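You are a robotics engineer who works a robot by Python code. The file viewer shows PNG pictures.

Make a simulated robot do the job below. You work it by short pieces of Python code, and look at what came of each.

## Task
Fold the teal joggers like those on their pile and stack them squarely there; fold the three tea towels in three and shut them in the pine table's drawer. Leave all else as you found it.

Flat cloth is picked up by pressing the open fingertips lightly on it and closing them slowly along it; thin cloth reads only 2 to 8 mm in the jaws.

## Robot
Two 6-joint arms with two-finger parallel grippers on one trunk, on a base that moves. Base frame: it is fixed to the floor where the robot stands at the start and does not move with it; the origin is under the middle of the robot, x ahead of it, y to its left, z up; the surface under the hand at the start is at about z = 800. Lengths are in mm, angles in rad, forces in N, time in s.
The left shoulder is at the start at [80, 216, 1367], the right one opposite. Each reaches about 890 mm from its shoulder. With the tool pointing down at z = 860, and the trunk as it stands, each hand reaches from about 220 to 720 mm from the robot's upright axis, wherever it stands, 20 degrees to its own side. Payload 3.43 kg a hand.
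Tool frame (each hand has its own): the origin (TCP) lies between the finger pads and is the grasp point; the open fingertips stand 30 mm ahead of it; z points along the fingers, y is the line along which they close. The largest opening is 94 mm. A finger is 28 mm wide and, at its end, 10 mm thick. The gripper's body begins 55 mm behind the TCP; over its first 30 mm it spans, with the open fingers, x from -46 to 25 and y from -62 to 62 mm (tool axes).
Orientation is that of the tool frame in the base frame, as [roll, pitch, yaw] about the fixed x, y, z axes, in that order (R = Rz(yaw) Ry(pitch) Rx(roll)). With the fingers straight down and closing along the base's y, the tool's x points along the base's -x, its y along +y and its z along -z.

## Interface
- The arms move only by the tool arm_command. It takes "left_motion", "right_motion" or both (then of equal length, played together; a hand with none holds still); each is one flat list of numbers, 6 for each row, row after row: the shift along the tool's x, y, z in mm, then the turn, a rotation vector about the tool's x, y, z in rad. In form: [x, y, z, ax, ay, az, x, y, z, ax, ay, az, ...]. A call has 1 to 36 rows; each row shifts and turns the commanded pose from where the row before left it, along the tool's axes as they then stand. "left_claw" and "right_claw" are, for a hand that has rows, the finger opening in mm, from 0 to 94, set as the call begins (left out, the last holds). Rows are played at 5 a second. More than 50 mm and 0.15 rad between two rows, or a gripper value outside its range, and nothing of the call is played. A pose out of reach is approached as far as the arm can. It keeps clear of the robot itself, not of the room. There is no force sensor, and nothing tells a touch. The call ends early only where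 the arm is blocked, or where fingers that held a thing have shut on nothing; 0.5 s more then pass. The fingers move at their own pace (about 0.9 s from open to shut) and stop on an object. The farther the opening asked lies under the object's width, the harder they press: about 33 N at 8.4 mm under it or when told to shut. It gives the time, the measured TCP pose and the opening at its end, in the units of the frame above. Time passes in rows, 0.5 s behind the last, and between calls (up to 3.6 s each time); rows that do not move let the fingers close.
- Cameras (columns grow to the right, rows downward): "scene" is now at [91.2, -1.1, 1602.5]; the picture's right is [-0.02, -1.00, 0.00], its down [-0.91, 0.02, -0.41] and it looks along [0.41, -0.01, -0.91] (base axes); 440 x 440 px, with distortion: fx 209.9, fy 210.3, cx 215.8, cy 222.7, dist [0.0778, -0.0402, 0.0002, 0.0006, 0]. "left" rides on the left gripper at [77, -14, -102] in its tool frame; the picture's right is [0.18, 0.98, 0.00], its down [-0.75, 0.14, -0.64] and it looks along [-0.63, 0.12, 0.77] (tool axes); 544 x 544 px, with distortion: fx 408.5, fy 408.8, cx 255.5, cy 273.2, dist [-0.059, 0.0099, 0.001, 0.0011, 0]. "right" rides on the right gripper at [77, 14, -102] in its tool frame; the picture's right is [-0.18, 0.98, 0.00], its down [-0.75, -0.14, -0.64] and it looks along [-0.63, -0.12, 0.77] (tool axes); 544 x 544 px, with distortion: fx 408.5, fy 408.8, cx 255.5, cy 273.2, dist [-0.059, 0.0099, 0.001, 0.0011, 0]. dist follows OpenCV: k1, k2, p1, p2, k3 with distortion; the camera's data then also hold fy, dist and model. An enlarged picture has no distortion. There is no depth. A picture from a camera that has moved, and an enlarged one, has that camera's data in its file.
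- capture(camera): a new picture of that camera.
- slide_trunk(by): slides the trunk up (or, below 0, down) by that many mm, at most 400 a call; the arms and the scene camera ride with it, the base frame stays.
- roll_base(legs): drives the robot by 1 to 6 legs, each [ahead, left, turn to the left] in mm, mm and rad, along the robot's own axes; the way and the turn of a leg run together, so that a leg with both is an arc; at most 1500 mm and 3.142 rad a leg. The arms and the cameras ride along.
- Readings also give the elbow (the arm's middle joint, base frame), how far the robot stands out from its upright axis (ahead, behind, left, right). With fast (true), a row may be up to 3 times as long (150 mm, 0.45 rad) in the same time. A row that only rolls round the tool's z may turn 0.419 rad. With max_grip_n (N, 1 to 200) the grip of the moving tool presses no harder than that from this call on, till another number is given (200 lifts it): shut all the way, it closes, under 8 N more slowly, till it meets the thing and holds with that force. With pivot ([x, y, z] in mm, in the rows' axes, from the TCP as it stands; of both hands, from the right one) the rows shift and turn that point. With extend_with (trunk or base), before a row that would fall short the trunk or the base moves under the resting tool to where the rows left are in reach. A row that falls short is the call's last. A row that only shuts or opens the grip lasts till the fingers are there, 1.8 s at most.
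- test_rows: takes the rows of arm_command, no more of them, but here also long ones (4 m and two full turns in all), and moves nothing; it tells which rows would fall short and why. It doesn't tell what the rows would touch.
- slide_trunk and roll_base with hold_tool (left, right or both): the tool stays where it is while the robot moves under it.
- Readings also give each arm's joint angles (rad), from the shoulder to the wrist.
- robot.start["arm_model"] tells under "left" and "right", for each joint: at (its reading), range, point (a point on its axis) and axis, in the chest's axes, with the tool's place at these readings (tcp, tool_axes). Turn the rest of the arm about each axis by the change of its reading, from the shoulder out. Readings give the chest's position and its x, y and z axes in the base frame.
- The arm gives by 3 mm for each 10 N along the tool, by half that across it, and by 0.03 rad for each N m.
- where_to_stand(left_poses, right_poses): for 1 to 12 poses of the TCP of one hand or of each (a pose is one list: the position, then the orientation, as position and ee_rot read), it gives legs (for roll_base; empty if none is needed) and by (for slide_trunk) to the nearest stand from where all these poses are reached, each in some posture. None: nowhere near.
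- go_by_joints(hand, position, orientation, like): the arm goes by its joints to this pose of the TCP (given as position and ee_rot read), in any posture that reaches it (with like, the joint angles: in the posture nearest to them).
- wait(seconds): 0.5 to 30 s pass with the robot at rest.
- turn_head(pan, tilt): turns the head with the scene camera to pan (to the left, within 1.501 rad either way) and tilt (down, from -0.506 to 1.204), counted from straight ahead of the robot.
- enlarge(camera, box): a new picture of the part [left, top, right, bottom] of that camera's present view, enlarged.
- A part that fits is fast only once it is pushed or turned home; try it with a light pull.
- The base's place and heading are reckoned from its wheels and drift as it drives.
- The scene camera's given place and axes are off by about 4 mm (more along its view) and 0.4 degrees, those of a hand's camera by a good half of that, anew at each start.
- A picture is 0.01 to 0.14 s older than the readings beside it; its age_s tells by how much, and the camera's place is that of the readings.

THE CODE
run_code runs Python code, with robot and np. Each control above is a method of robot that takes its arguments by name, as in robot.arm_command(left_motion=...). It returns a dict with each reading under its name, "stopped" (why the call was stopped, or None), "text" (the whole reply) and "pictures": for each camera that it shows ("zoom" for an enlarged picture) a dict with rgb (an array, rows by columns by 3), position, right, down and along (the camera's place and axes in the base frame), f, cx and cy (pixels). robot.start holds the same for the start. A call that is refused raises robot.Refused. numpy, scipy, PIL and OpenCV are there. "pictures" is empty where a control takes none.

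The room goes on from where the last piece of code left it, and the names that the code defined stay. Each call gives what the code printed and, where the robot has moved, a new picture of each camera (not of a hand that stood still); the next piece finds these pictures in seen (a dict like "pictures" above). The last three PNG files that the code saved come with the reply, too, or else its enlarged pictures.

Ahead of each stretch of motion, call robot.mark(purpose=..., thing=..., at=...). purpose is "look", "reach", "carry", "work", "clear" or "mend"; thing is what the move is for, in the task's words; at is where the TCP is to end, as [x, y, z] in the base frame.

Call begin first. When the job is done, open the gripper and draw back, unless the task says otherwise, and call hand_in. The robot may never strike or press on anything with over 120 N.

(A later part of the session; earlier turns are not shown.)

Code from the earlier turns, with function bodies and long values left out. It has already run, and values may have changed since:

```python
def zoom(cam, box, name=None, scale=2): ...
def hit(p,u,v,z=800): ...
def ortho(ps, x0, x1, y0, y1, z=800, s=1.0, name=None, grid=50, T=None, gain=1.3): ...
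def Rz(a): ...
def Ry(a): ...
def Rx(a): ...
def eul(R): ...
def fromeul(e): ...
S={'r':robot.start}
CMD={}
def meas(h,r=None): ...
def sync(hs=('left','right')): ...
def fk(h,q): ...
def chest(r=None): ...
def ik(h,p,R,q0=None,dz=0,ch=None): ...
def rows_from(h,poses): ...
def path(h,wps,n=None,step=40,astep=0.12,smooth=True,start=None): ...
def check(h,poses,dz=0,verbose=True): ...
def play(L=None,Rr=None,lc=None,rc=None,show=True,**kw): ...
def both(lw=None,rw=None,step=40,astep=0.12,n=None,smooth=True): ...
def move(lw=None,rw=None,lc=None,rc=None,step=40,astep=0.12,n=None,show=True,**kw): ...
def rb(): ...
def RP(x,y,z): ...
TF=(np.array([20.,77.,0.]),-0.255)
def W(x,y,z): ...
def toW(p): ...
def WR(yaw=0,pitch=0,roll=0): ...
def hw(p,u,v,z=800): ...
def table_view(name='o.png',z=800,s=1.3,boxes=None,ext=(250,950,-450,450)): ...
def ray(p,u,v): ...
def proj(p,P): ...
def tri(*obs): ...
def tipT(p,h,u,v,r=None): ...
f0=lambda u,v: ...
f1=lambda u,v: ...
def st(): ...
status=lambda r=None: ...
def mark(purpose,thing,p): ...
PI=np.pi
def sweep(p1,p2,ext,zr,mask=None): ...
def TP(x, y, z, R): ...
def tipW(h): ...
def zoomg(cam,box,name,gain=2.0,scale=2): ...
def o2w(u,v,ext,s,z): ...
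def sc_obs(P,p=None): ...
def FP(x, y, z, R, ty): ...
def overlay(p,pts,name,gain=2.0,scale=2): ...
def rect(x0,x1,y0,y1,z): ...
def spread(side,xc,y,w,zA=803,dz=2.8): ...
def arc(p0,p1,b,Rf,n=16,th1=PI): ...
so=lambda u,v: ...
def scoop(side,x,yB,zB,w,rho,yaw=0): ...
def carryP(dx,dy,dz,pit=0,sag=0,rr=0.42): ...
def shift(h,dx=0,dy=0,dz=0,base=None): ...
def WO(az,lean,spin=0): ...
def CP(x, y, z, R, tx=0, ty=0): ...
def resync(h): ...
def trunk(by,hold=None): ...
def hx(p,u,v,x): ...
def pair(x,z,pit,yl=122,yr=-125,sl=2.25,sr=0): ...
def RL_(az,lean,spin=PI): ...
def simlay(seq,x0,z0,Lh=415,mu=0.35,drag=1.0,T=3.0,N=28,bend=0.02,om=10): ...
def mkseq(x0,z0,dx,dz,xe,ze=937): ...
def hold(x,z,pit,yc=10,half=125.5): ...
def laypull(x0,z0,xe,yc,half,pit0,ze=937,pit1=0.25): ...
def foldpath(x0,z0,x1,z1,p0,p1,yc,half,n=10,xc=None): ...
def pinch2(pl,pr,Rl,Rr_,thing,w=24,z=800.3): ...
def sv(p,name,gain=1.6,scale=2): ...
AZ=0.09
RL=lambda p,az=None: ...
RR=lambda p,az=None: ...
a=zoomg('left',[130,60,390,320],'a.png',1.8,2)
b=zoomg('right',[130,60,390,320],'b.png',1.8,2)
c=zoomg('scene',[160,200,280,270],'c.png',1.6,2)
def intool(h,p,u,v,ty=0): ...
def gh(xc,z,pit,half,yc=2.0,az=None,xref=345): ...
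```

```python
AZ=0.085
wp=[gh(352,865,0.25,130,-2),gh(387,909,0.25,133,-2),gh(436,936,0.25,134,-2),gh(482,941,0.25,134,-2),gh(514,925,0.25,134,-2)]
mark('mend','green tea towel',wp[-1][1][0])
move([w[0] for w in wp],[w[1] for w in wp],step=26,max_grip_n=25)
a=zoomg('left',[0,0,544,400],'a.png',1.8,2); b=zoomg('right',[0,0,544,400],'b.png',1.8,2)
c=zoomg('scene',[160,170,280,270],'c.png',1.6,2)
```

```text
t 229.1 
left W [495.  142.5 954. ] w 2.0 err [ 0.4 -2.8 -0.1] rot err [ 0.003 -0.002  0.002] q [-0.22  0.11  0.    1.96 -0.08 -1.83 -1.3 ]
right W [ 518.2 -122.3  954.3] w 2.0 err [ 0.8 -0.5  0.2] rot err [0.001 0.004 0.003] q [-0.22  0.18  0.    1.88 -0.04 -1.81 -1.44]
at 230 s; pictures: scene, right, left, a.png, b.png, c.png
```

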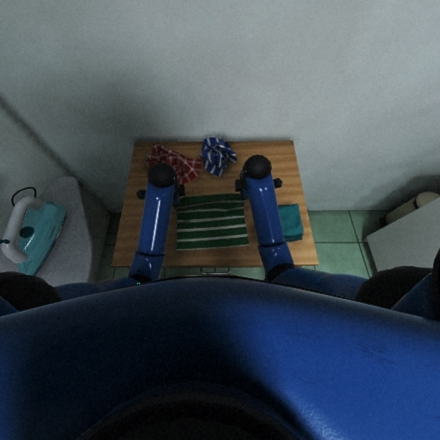

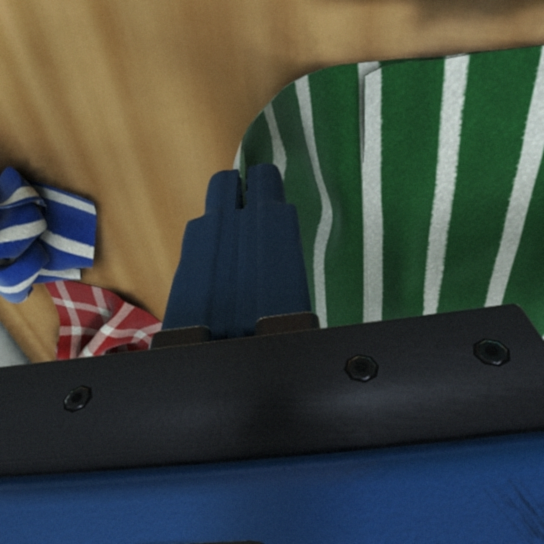

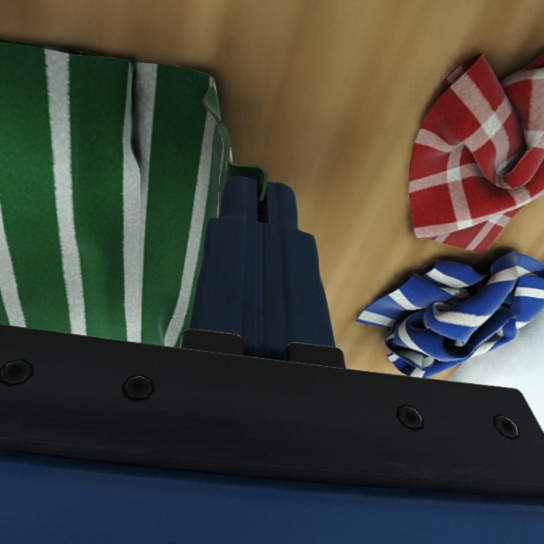

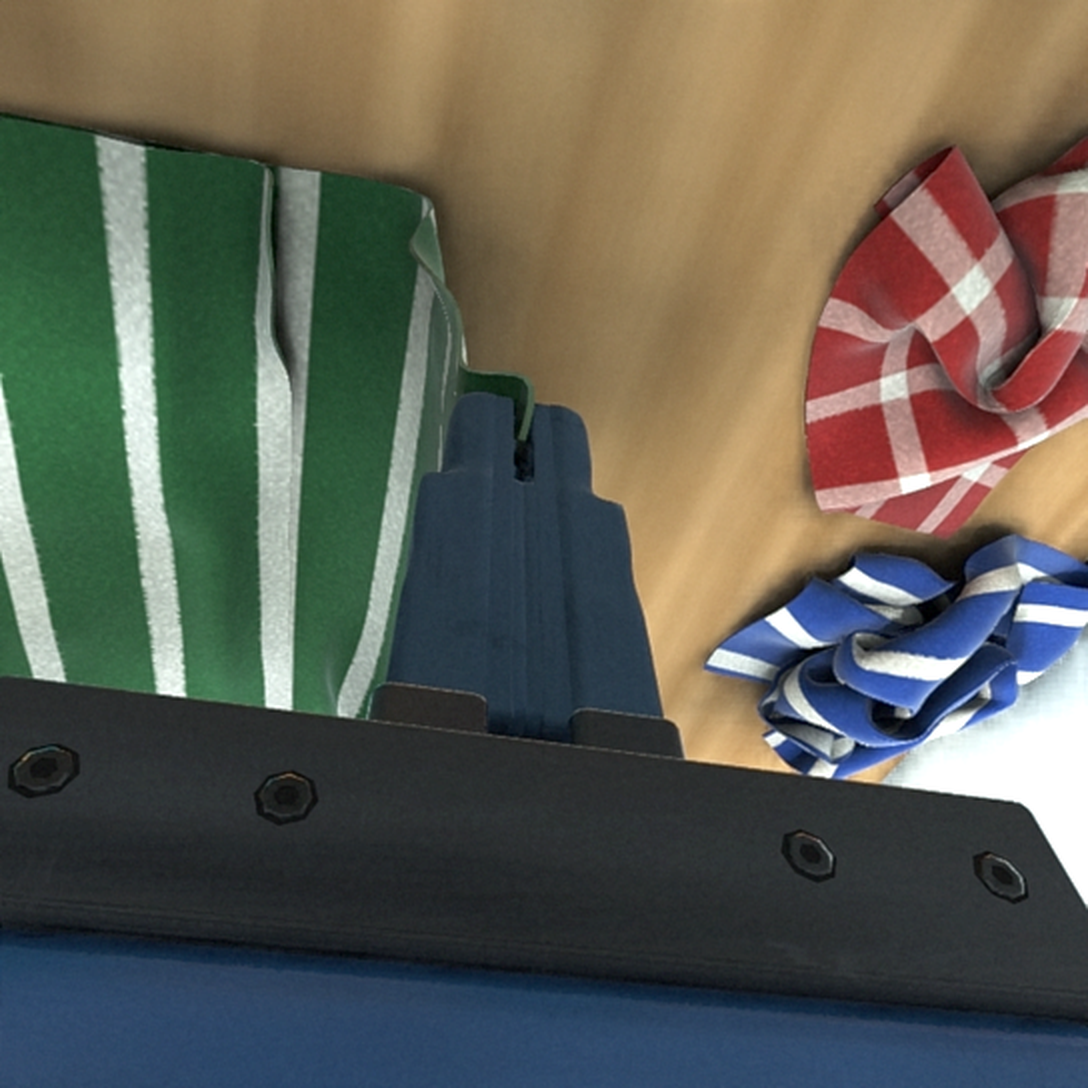

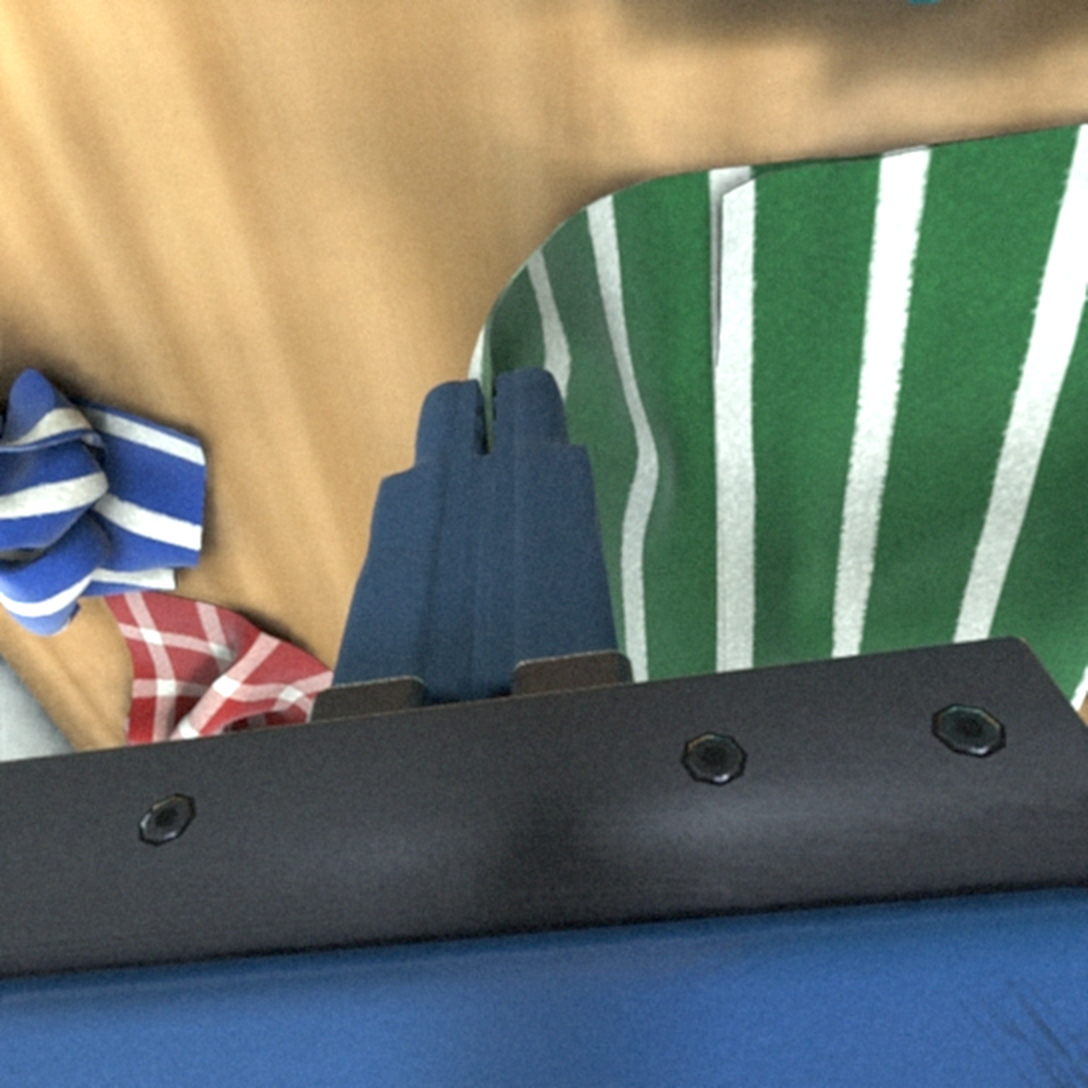

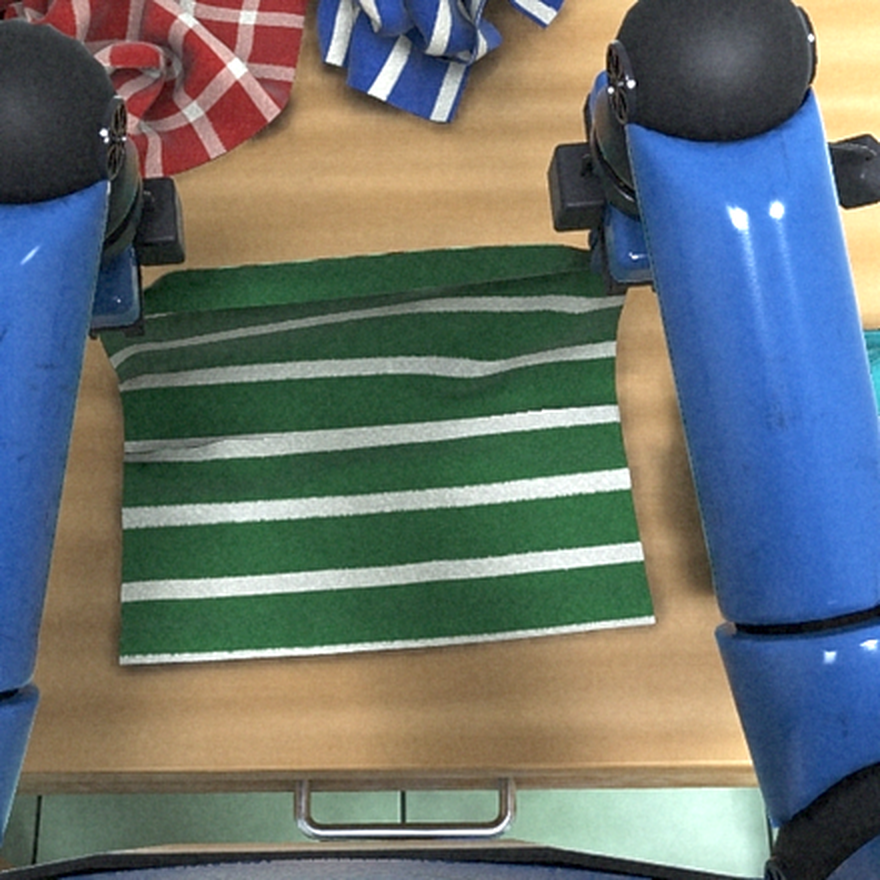

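```python
c=zoomg('scene',[170,180,255,235],'c.png',2.2,2)
a=zoomg('left',[160,60,300,240],'a.png',2.2,2); b=zoomg('right',[200,50,380,230],'b.png',2.2,2)
print(tipW('left'),tipW('right'))
```

```text
[502.4 143.2 924.9] [ 525.5 -121.7  925.2]
at 230 s; pictures: c.png, a.png, b.png
```

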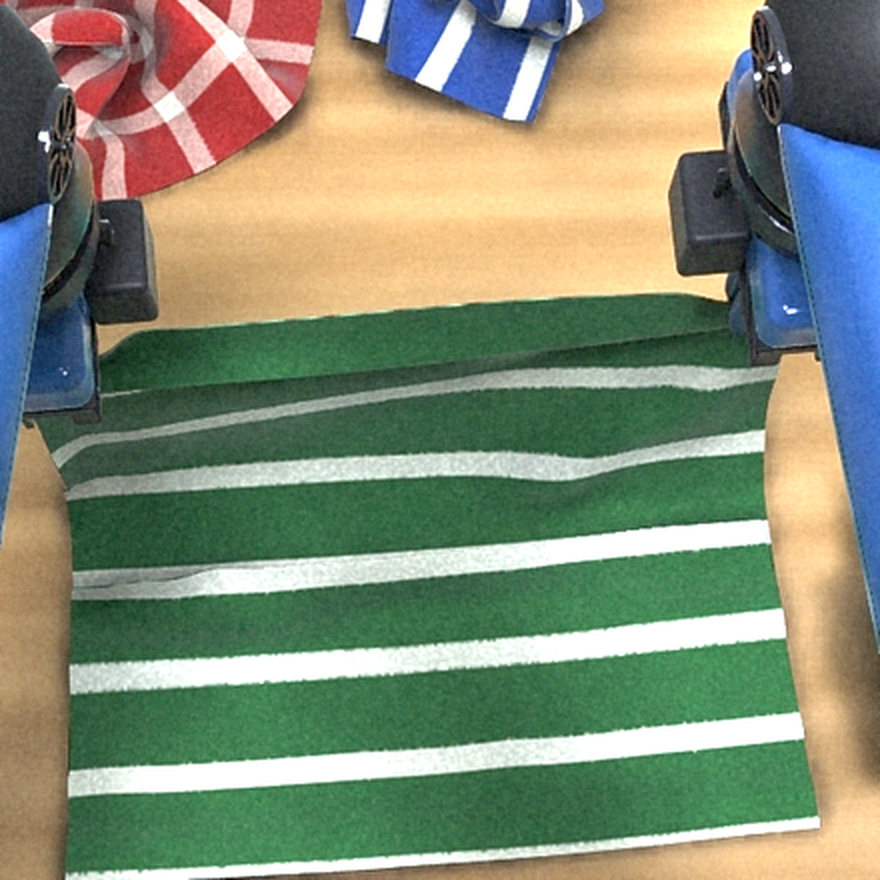

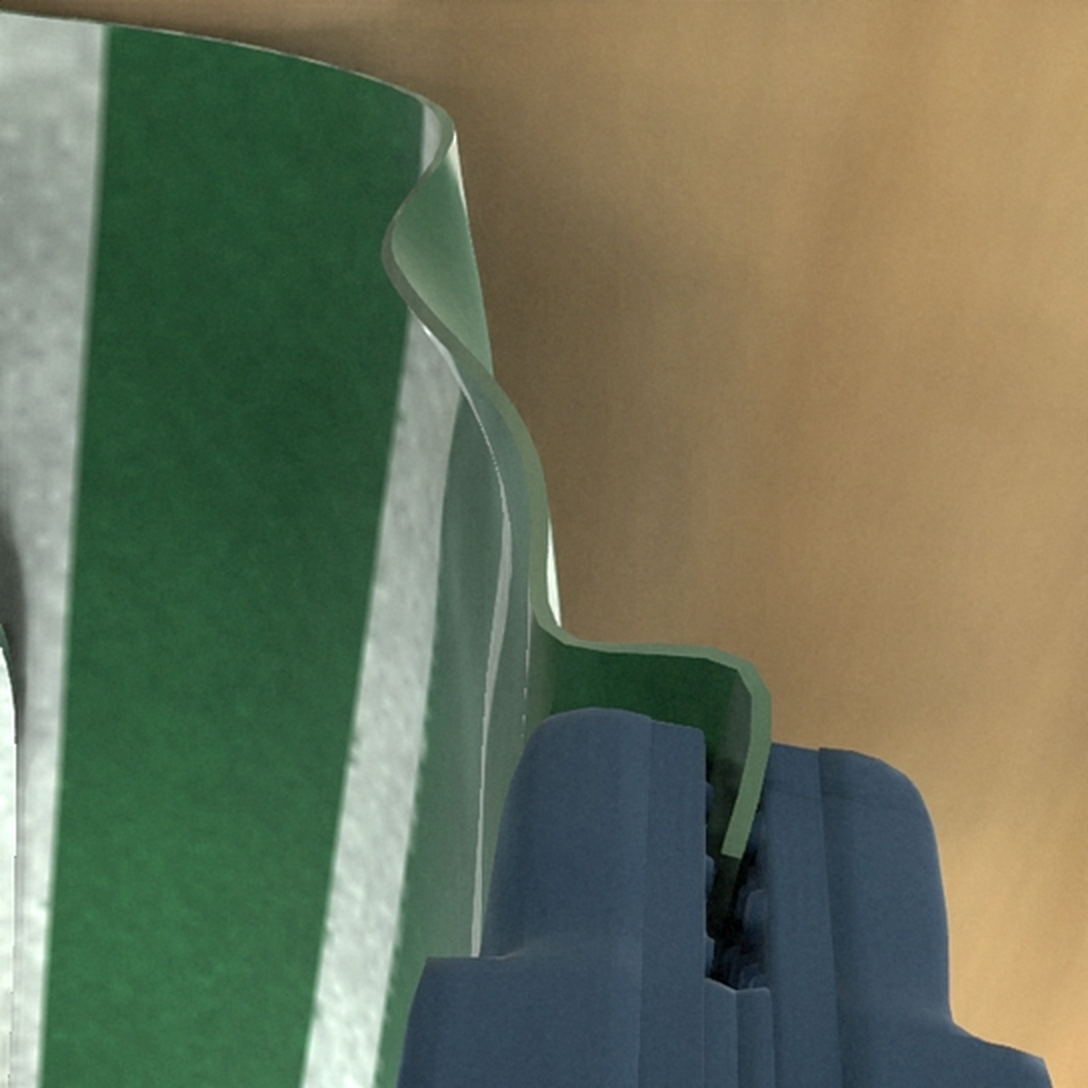

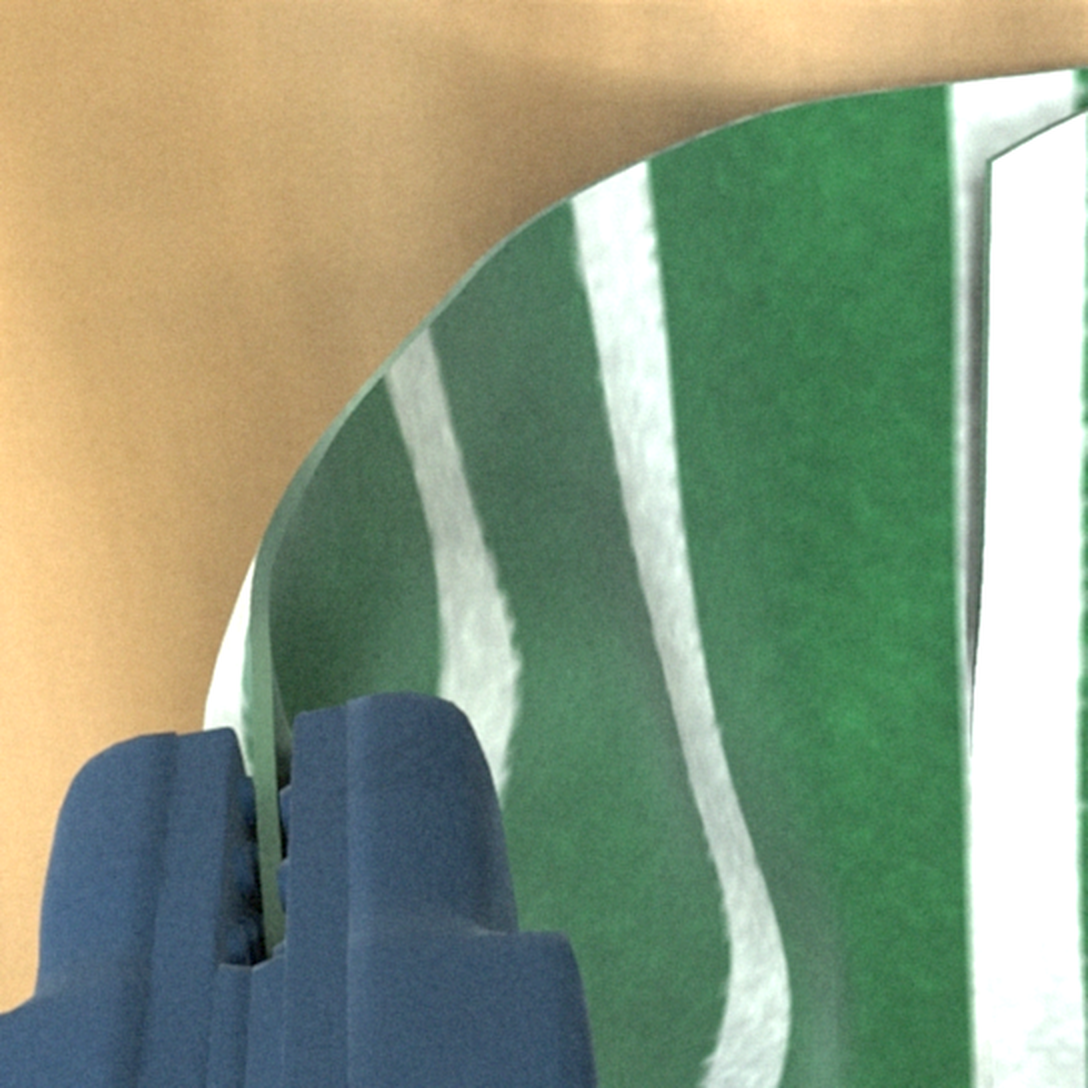

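```python
for h in ('left','right'):
    P,R=meas(h)
    for tx in (14,-14):
        for tz in (30,10):
            X=P+R@np.array([tx,0,tz])+Rz(TF[1])@np.array([0,5,0]); uv,_=proj(c,X[None,None]); print(h,tx,tz,(uv[0,0]*2).round())
for pit in (0.8,0.9,1.0,1.1):
    L_,R_=gh(361,813,pit,134,-2); print(pit,check('left',[L_]),check('right',[R_]))
    q,e,pts=ik('left',*L_); print([toW(np.array(x)).round() for x in pts])
print(S['r']['text'])
```

```text
left 14 30 [ 19. 358.]
left 14 10 [  9. 343.]
left -14 30 [ 95. 352.]
left -14 10 [ 87. 337.]
right 14 30 [806. 291.]
right 14 10 [815. 274.]
right -14 30 [732. 297.]
right -14 10 [739. 280.]
0.8 (np.float64(1.6404822231277176e-13), array([-0.75978266, -0.57591783,  0.        ,  1.98596964, -0.71909658,
       -0.94626701, -0.43788168])) (np.float64(3.132513088600901e-13), array([-0.49503216, -0.5776294 ,  0.        ,  1.98656614, -0.46216873,
       -0.70695115, -0.91089723]))
[array([  79.,  215., 1490.]), array([  79.,  215., 1388.]), array([  36.,  256., 1297.]), array([ -42.,  329., 1064.]), array([  26.,  265., 1011.]), array([182., 119., 977.]), array([232., 123., 928.])]
0.9 (np.float64(4.860870694384486e-13), array([-0.84769253, -0.58704831,  0.        ,  1.93298126, -0.89726488,
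       -0.93117061, -0.23697485])) (np.float64(5.253786273914959e-13), array([-0.54447572, -0.59964472,  0.        ,  1.93820684, -0.67014777,
       -0.60114365, -0.69007448]))
[array([  79.,  215., 1490.]), array([  79.,  215., 1388.]), array([  39.,  260., 1298.]), array([ -34.,  342., 1066.]), array([  26.,  274., 1007.]), array([166., 117., 959.]), array([221., 122., 916.])]
1.0 (np.float64(3.464840545048951e-12), array([-0.93615339, -0.58758937,  0.        ,  1.86899861, -1.07118437,
       -0.95305625, -0.03953087])) (np.float64(1.131061703431436e-13), array([-0.59801527, -0.61072277,  0.        ,  1.87826063, -0.95228416,
       -0.53741969, -0.3932751 ]))
[array([  79.,  215., 1490.]), array([  79.,  215., 1388.]), array([  43.,  264., 1298.]), array([ -23.,  352., 1066.]), array([  29.,  282., 1002.]), array([153., 116., 940.]), array([211., 121., 902.])]
1.1 (np.float64(2.467102797215858e-13), array([-1.02041378, -0.57807841,  0.        ,  1.79462016, -1.22703443,
       -1.00464619,  0.13870772])) (np.float64(2.7394435105102776e-13), array([-0.65352346, -0.61076583,  0.        ,  1.80733284, -1.27401997,
       -0.53069841, -0.0559576 ]))
[array([  79.,  215., 1490.]), array([  79.,  215., 1388.]), array([  48.,  266., 1297.]), array([  -9.,  357., 1065.]), array([ 34., 287., 995.]), array([141., 115., 920.]), array([203., 121., 888.])]
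time: 229.1
left_position: [534.9, 90.0, 954.0]
left_ee_rot: [2.89, -0.003, 1.403]
left_grip_width: 2.0
left_joint angles: [-0.216, 0.112, 0.0, 1.962, -0.08, -1.833, -1.302]
left_elbow: [219.0, 231.0, 1032.0]
right_position: [490.6, -172.1, 954.3]
right_ee_rot: [-2.896, 0.0, -1.738]
right_grip_width: 2.0
right_joint angles: [-0.222, 0.175, 0.0, 1.883, -0.035, -1.812, -1.443]
right_elbow: [142.0, -155.0, 1038.0]
left joints allow a turn about the tool's z of: [1.571, -4.189]
right joints allow a turn about the tool's z of: [4.363, -1.571]
trunk travel left (down, up): [-720.0, 120.0]
robot x, y, heading: [17.3, 76.7, -0.255]
stands out: [550.0, 360.0, 350.0, 360.0]
chest position: [20.3, 76.2, 1388.2]
chest axes: [[0.969, -0.2472, -0.0009], [0.2472, 0.969, -0.0001], [0.0009, -0.0002, 1.0]]
head pan, tilt: [-0.017, 1.15]
at 230 s; pictures: none, as the robot has not moved
```

```python
def gh2(sl,zl,sr,zr,pit,half,yc,az=None,xref=345):
    return gh(sl,zl,pit,half,yc,az,xref)[0],gh(sr,zr,pit,half,yc,az,xref)[1]
wp=[]
for th in np.radians([88,72,56,40,26,14,6]):
    pit=float(np.interp(th,[0.25,1.55],[0.9,0.3]))
    wp.append(gh2(496-140*np.cos(th),804+140*np.sin(th),496-129*np.cos(th),804+129*np.sin(th)+1,pit,134.5,-1))
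mark('mend','green tea towel',wp[-1][1][0])
move([w[0] for w in wp],[w[1] for w in wp],step=24,astep=0.1)
a=zoomg('left',[0,0,544,400],'a.png',1.8,2); b=zoomg('right',[0,0,544,400],'b.png',1.8,2)
c=zoomg('scene',[160,190,270,280],'c.png',1.8,2)
```

```text
t 232.6 
left W [321.5 130.  837.9] w 2.0 err [-0.4 -2.   0.6] rot err [ 0.003  0.001 -0.005] q [-0.87 -0.6   0.    1.96 -0.89 -0.96 -0.24]
right W [ 355.  -135.3  836.8] w 2.0 err [-0.6 -0.2 -0.3] rot err [0.001 0.003 0.003] q [-0.52 -0.59  0.    1.95 -0.62 -0.61 -0.76]
at 233 s; pictures: scene, right, left, a.png, b.png, c.png
```

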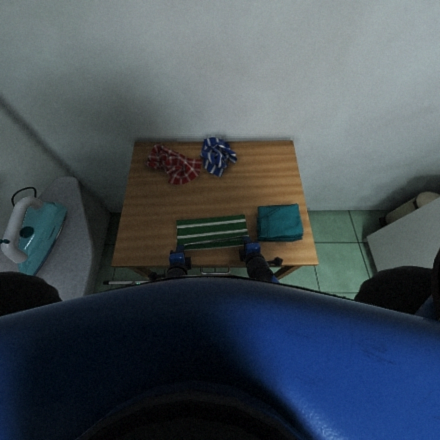

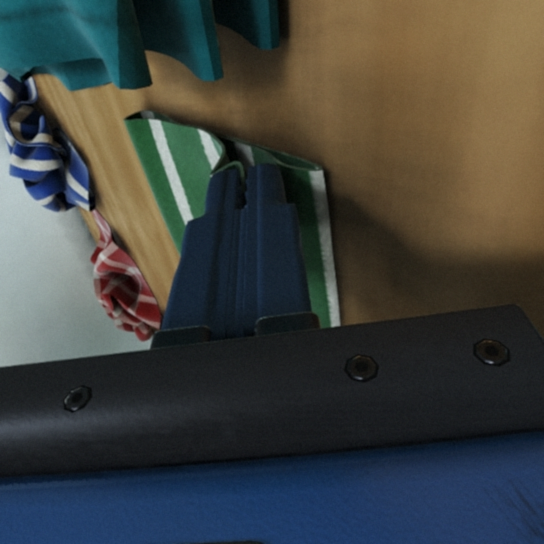

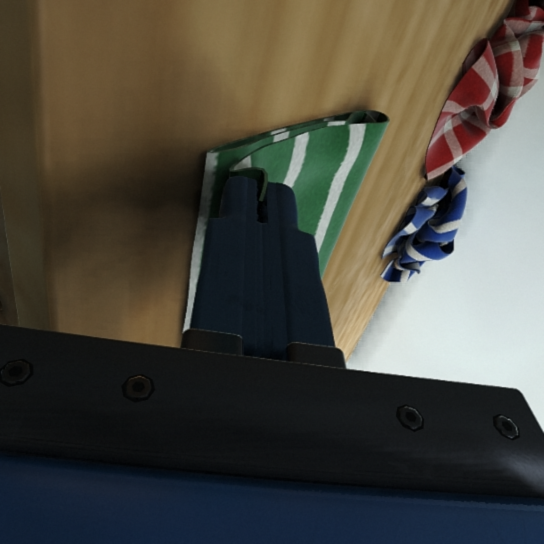

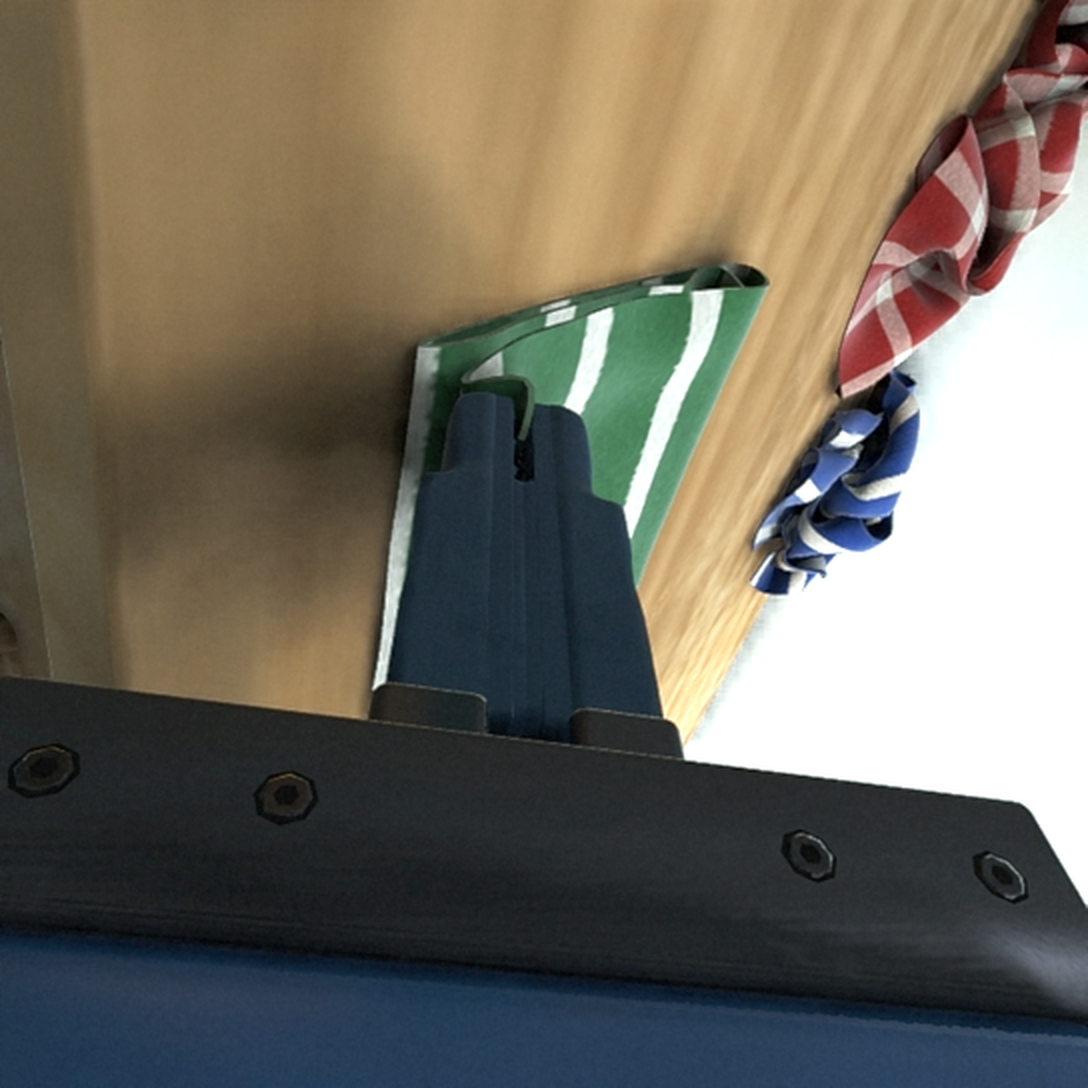

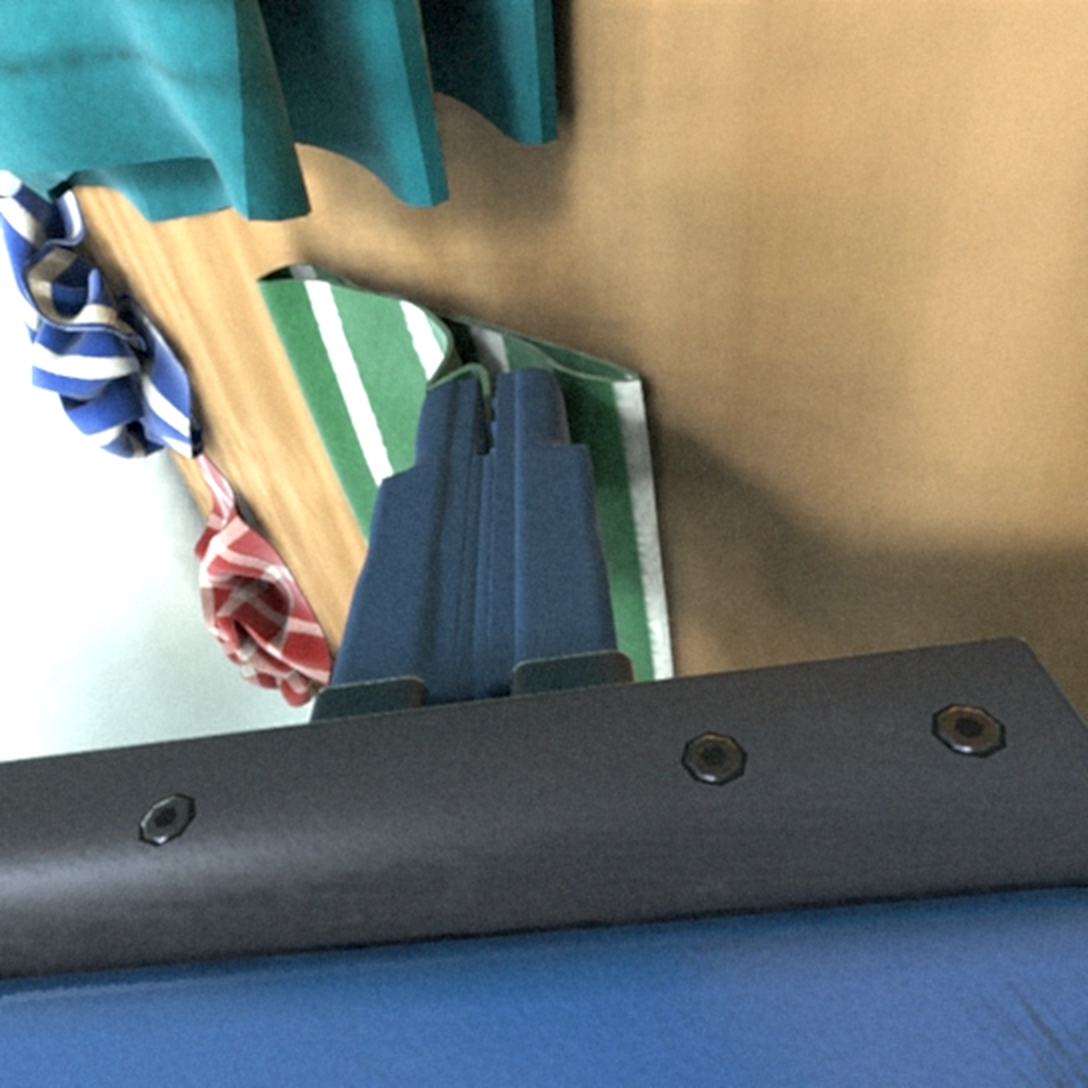

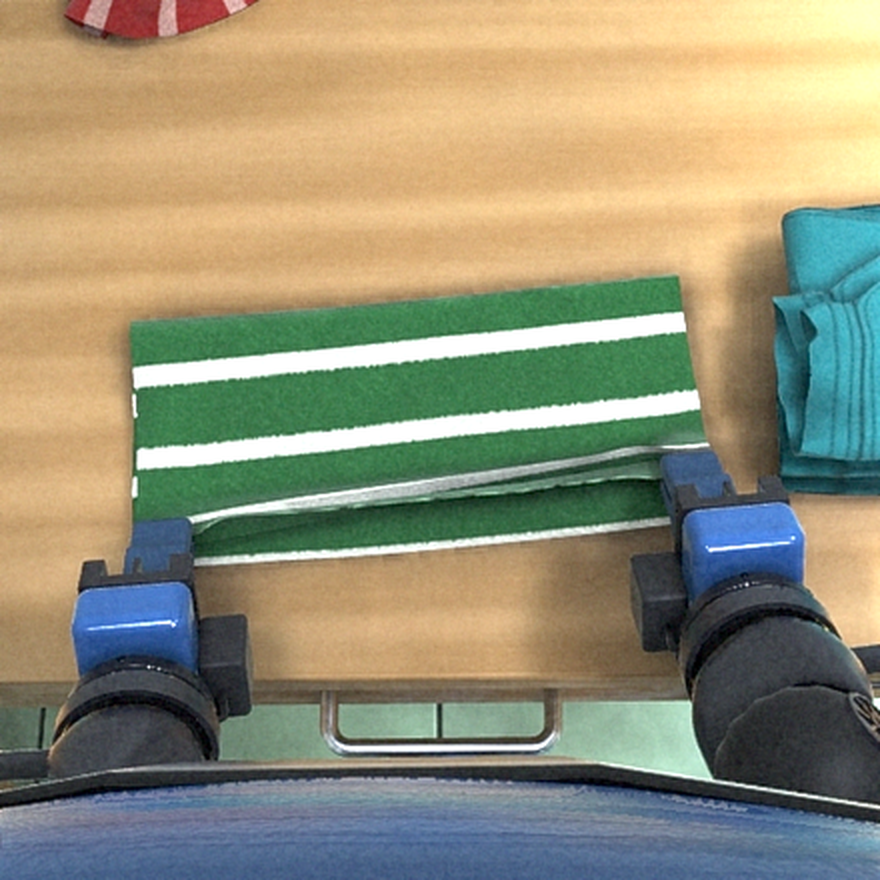

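```python
def sc(p):
    f=np.array([np.cos(AZ),np.sin(AZ)]); return round(float(345+(np.array(p[:2])-[345,5])@f),1)
for nm,u,v,z_ in [('F2L',131,322,805),('F2R',679,276,805),('F1L',200,567,802),('F1R',665,526,802),('st1L',140,377,805),('st1R',680,321,805),('st2L',140,459,805),('st2R',695,400,805),('st3L',200,521,810),('st3M',430,487,820),('st3R',660,450,822),('hemM',430,497,815)]:
    p=hw(c,u/2,v/2,z_); print(nm,p,sc(p))
a=zoomg('left',[180,110,400,260],'a.png',1.8,2); b=zoomg('right',[120,110,340,260],'b.png',2.2,2)
c2=zoomg('scene',[175,225,255,265],'c.png',1.6,2)
```

```text
F2L [469.8 162.9 805. ] 482.8
F2R [ 493.8 -132.   805. ] 481.6
F1L [334.8 120.  802. ] 344.6
F1R [ 353.6 -115.7  802. ] 343.3
st1L [437.8 156.1 805. ] 450.3
st1R [ 467.  -130.7  805. ] 455.0
st2L [391.9 153.2 805. ] 404.3
st2R [ 421.4 -135.4  805. ] 409.2
st3L [356.4 119.9 810. ] 366.1
st3M [369.7   3.6 820. ] 369.5
st3R [ 387.4 -113.   822. ] 377.2
hemM [366.1   3.7 815. ] 365.9
at 233 s; pictures: a.png, b.png, c.png
```

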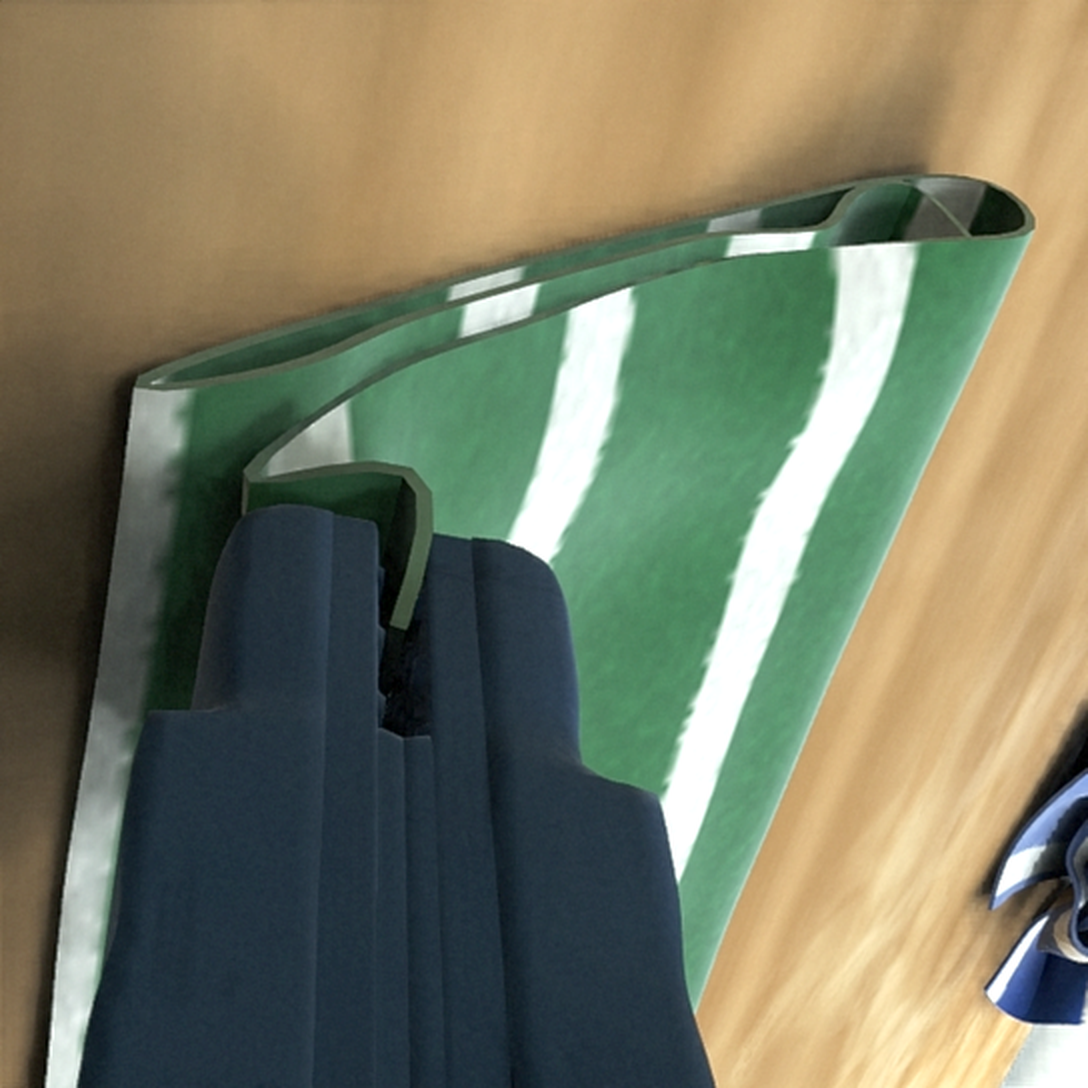

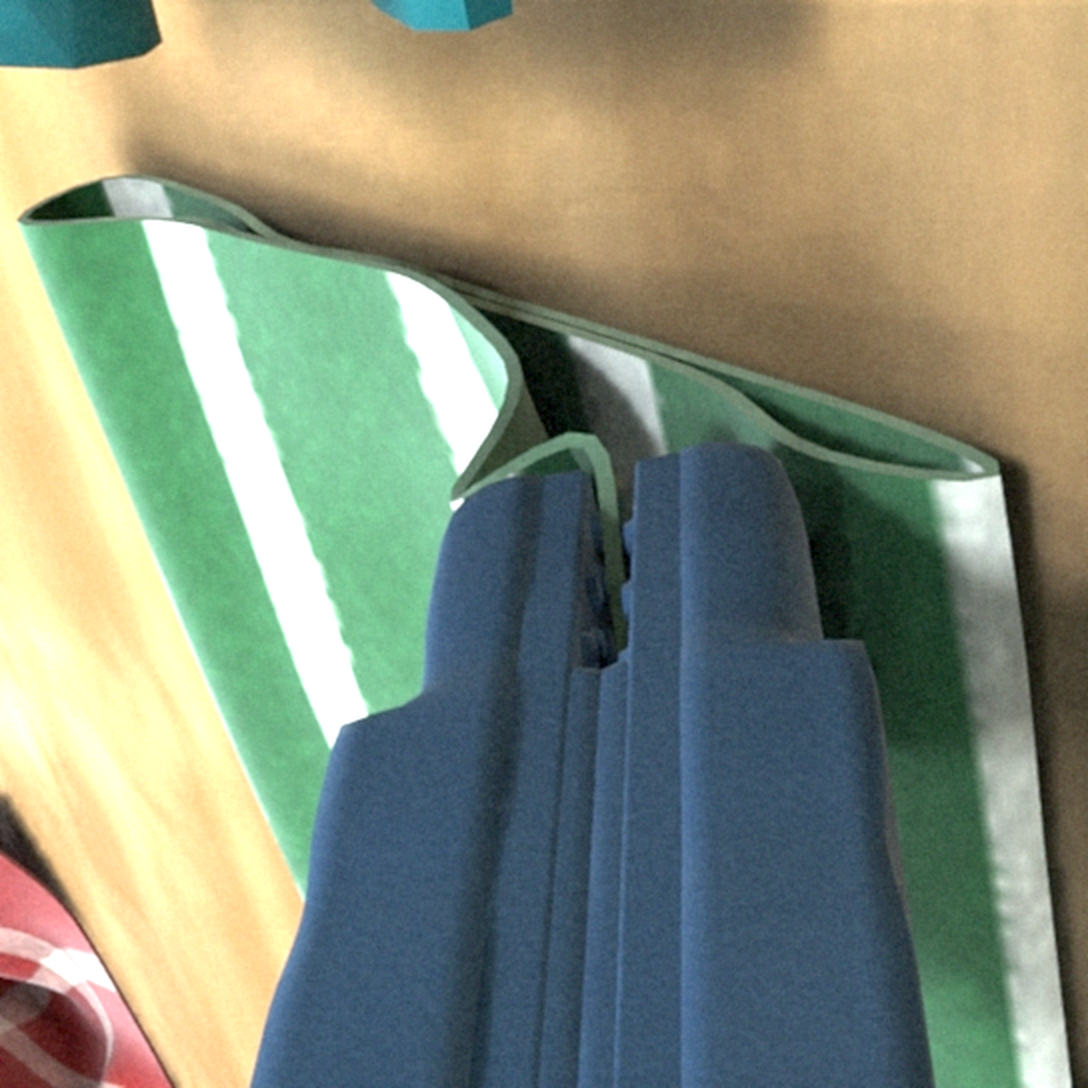

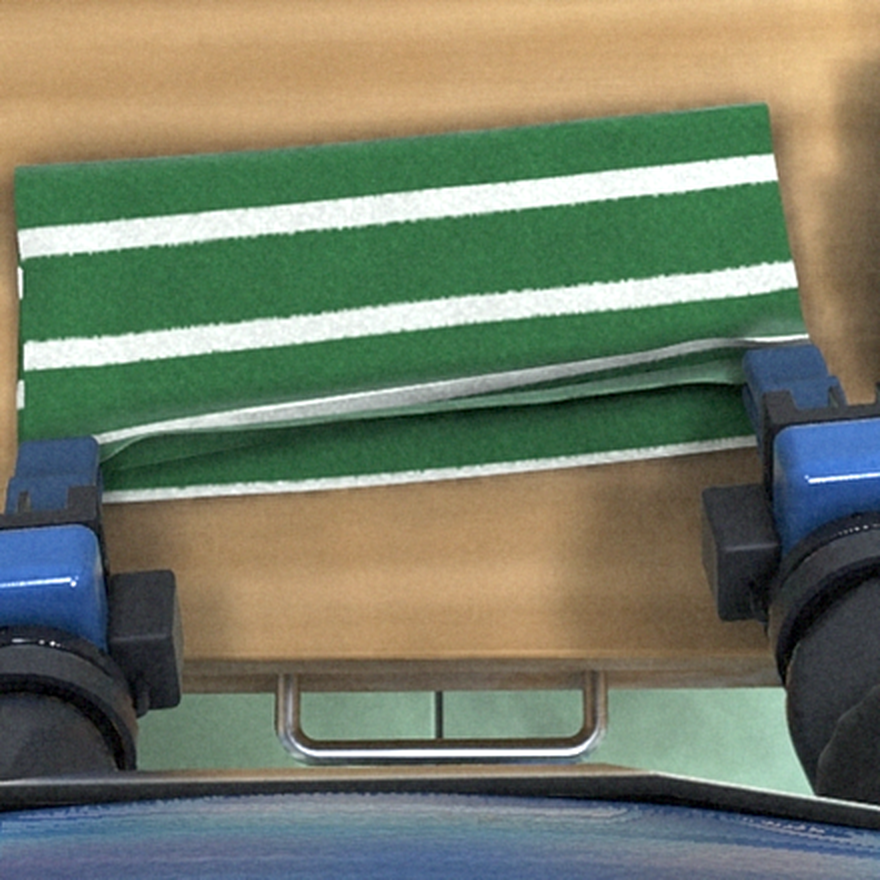

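```python
wp=[gh2(334,816,344,816,0.92,134.5,-0.5)]
mark('work','green tea towel',wp[-1][1][0])
move([w[0] for w in wp],[w[1] for w in wp],step=9,show=False)
a=zoomg('left',[180,110,400,260],'a.png',1.8,1); b=zoomg('right',[120,110,340,260],'b.png',2.2,1)
c2=zoomg('scene',[175,225,255,265],'c.png',1.6,2); st()
```

```text
t 233.9 
left W [299.2 128.5 835. ] w 2.0 err [ 0.3 -2.   0.8] rot err [ 0.002 -0.004 -0.003] q [-1.05 -0.63  0.    1.95 -0.96 -1.07 -0.06]
right W [ 331.4 -137.2  834.4] w 2.0 err [-0.2 -0.6  0.2] rot err [ 0.002  0.    -0.001] q [-0.63 -0.64  0.    1.95 -0.79 -0.62 -0.52]
at 234 s; pictures: scene, right, left, a.png, b.png, c.png
```

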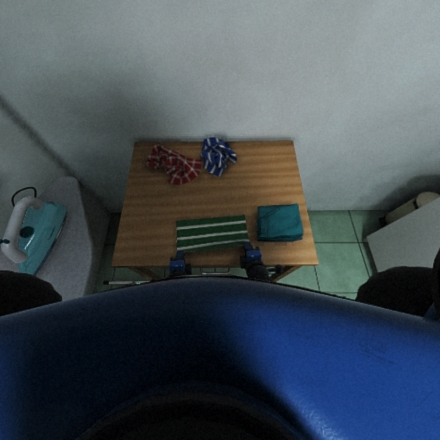

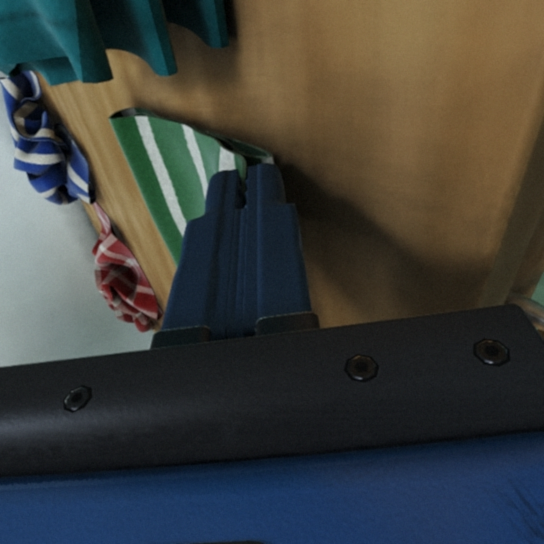

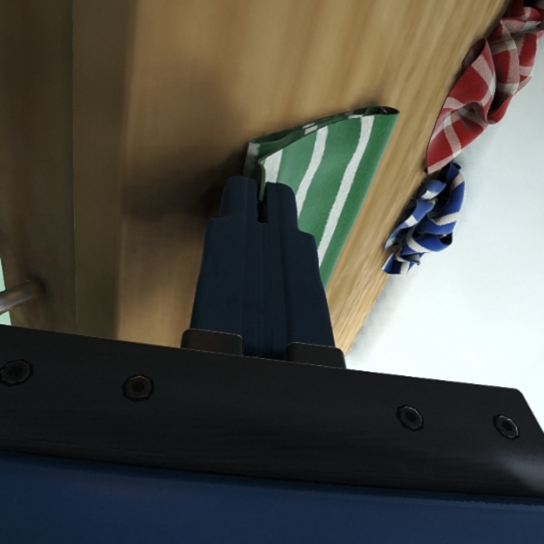

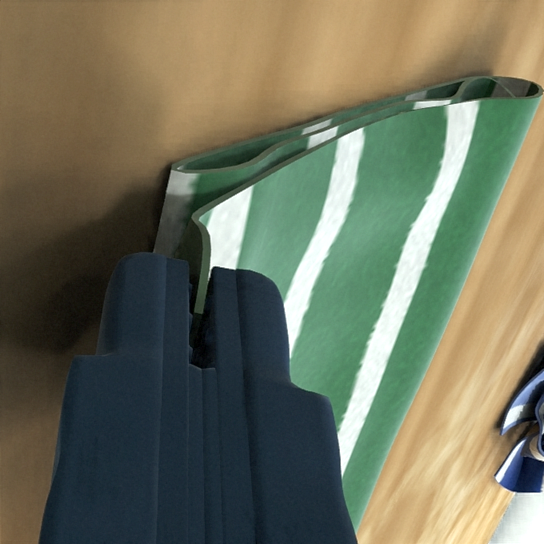

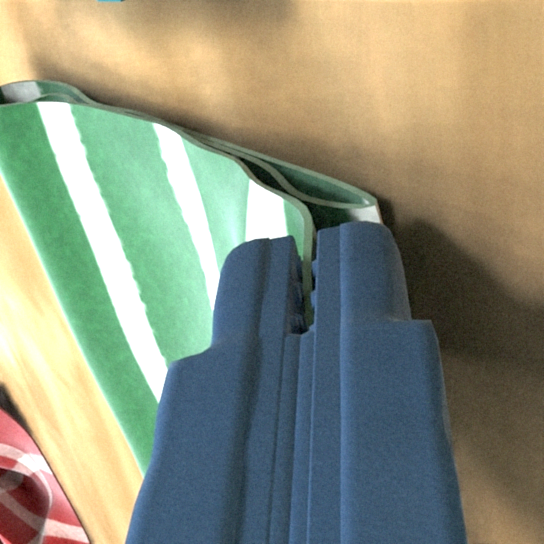

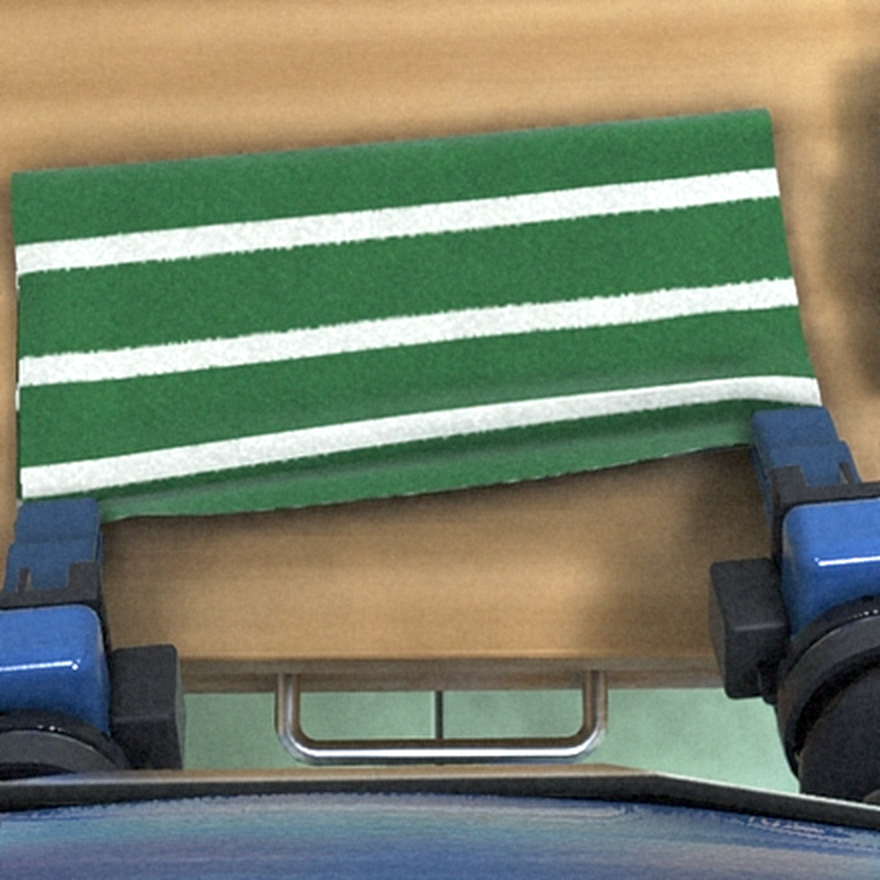

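```python
w0=gh2(333,817,342,817,0.92,134.5,-0.5); w1=gh2(306,820,312,820,0.92,135,-0.5); w2=gh2(306,845,312,845,0.75,130,-0.5); w3=gh2(385,852,385,852,0.3,108,-0.5)
mark('clear','green tea towel',w3[1][0])
play([w0[0]]*2,[w0[1]]*2,lc=14,rc=14,max_grip_n=200,show=False)
move([w1[0],w2[0],w3[0]],[w1[1],w2[1],w3[1]],step=22,astep=0.12)
a=zoomg('left',[0,0,544,400],'a.png',1.8,1); b=zoomg('right',[0,0,544,400],'b.png',1.8,1)
c2=zoomg('scene',[170,205,260,275],'c.png',1.6,2)
```

```text
t 235.4 
left W [294.4 128.6 836.3] w 13.9 err [-72.5  18.9 -44.4] rot err [-0.102 -0.615 -0.004] q [-1.09 -0.63  0.    1.96 -0.96 -1.1  -0.04]
right W [ 315.8 -139.6  836.6] w 13.9 err [-69.4 -34.1 -44.1] rot err [-0.104 -0.613 -0.002] q [-0.71 -0.68  0.    1.97 -0.86 -0.67 -0.42]
at 235 s; pictures: scene, right, left, a.png, b.png, c.png
```

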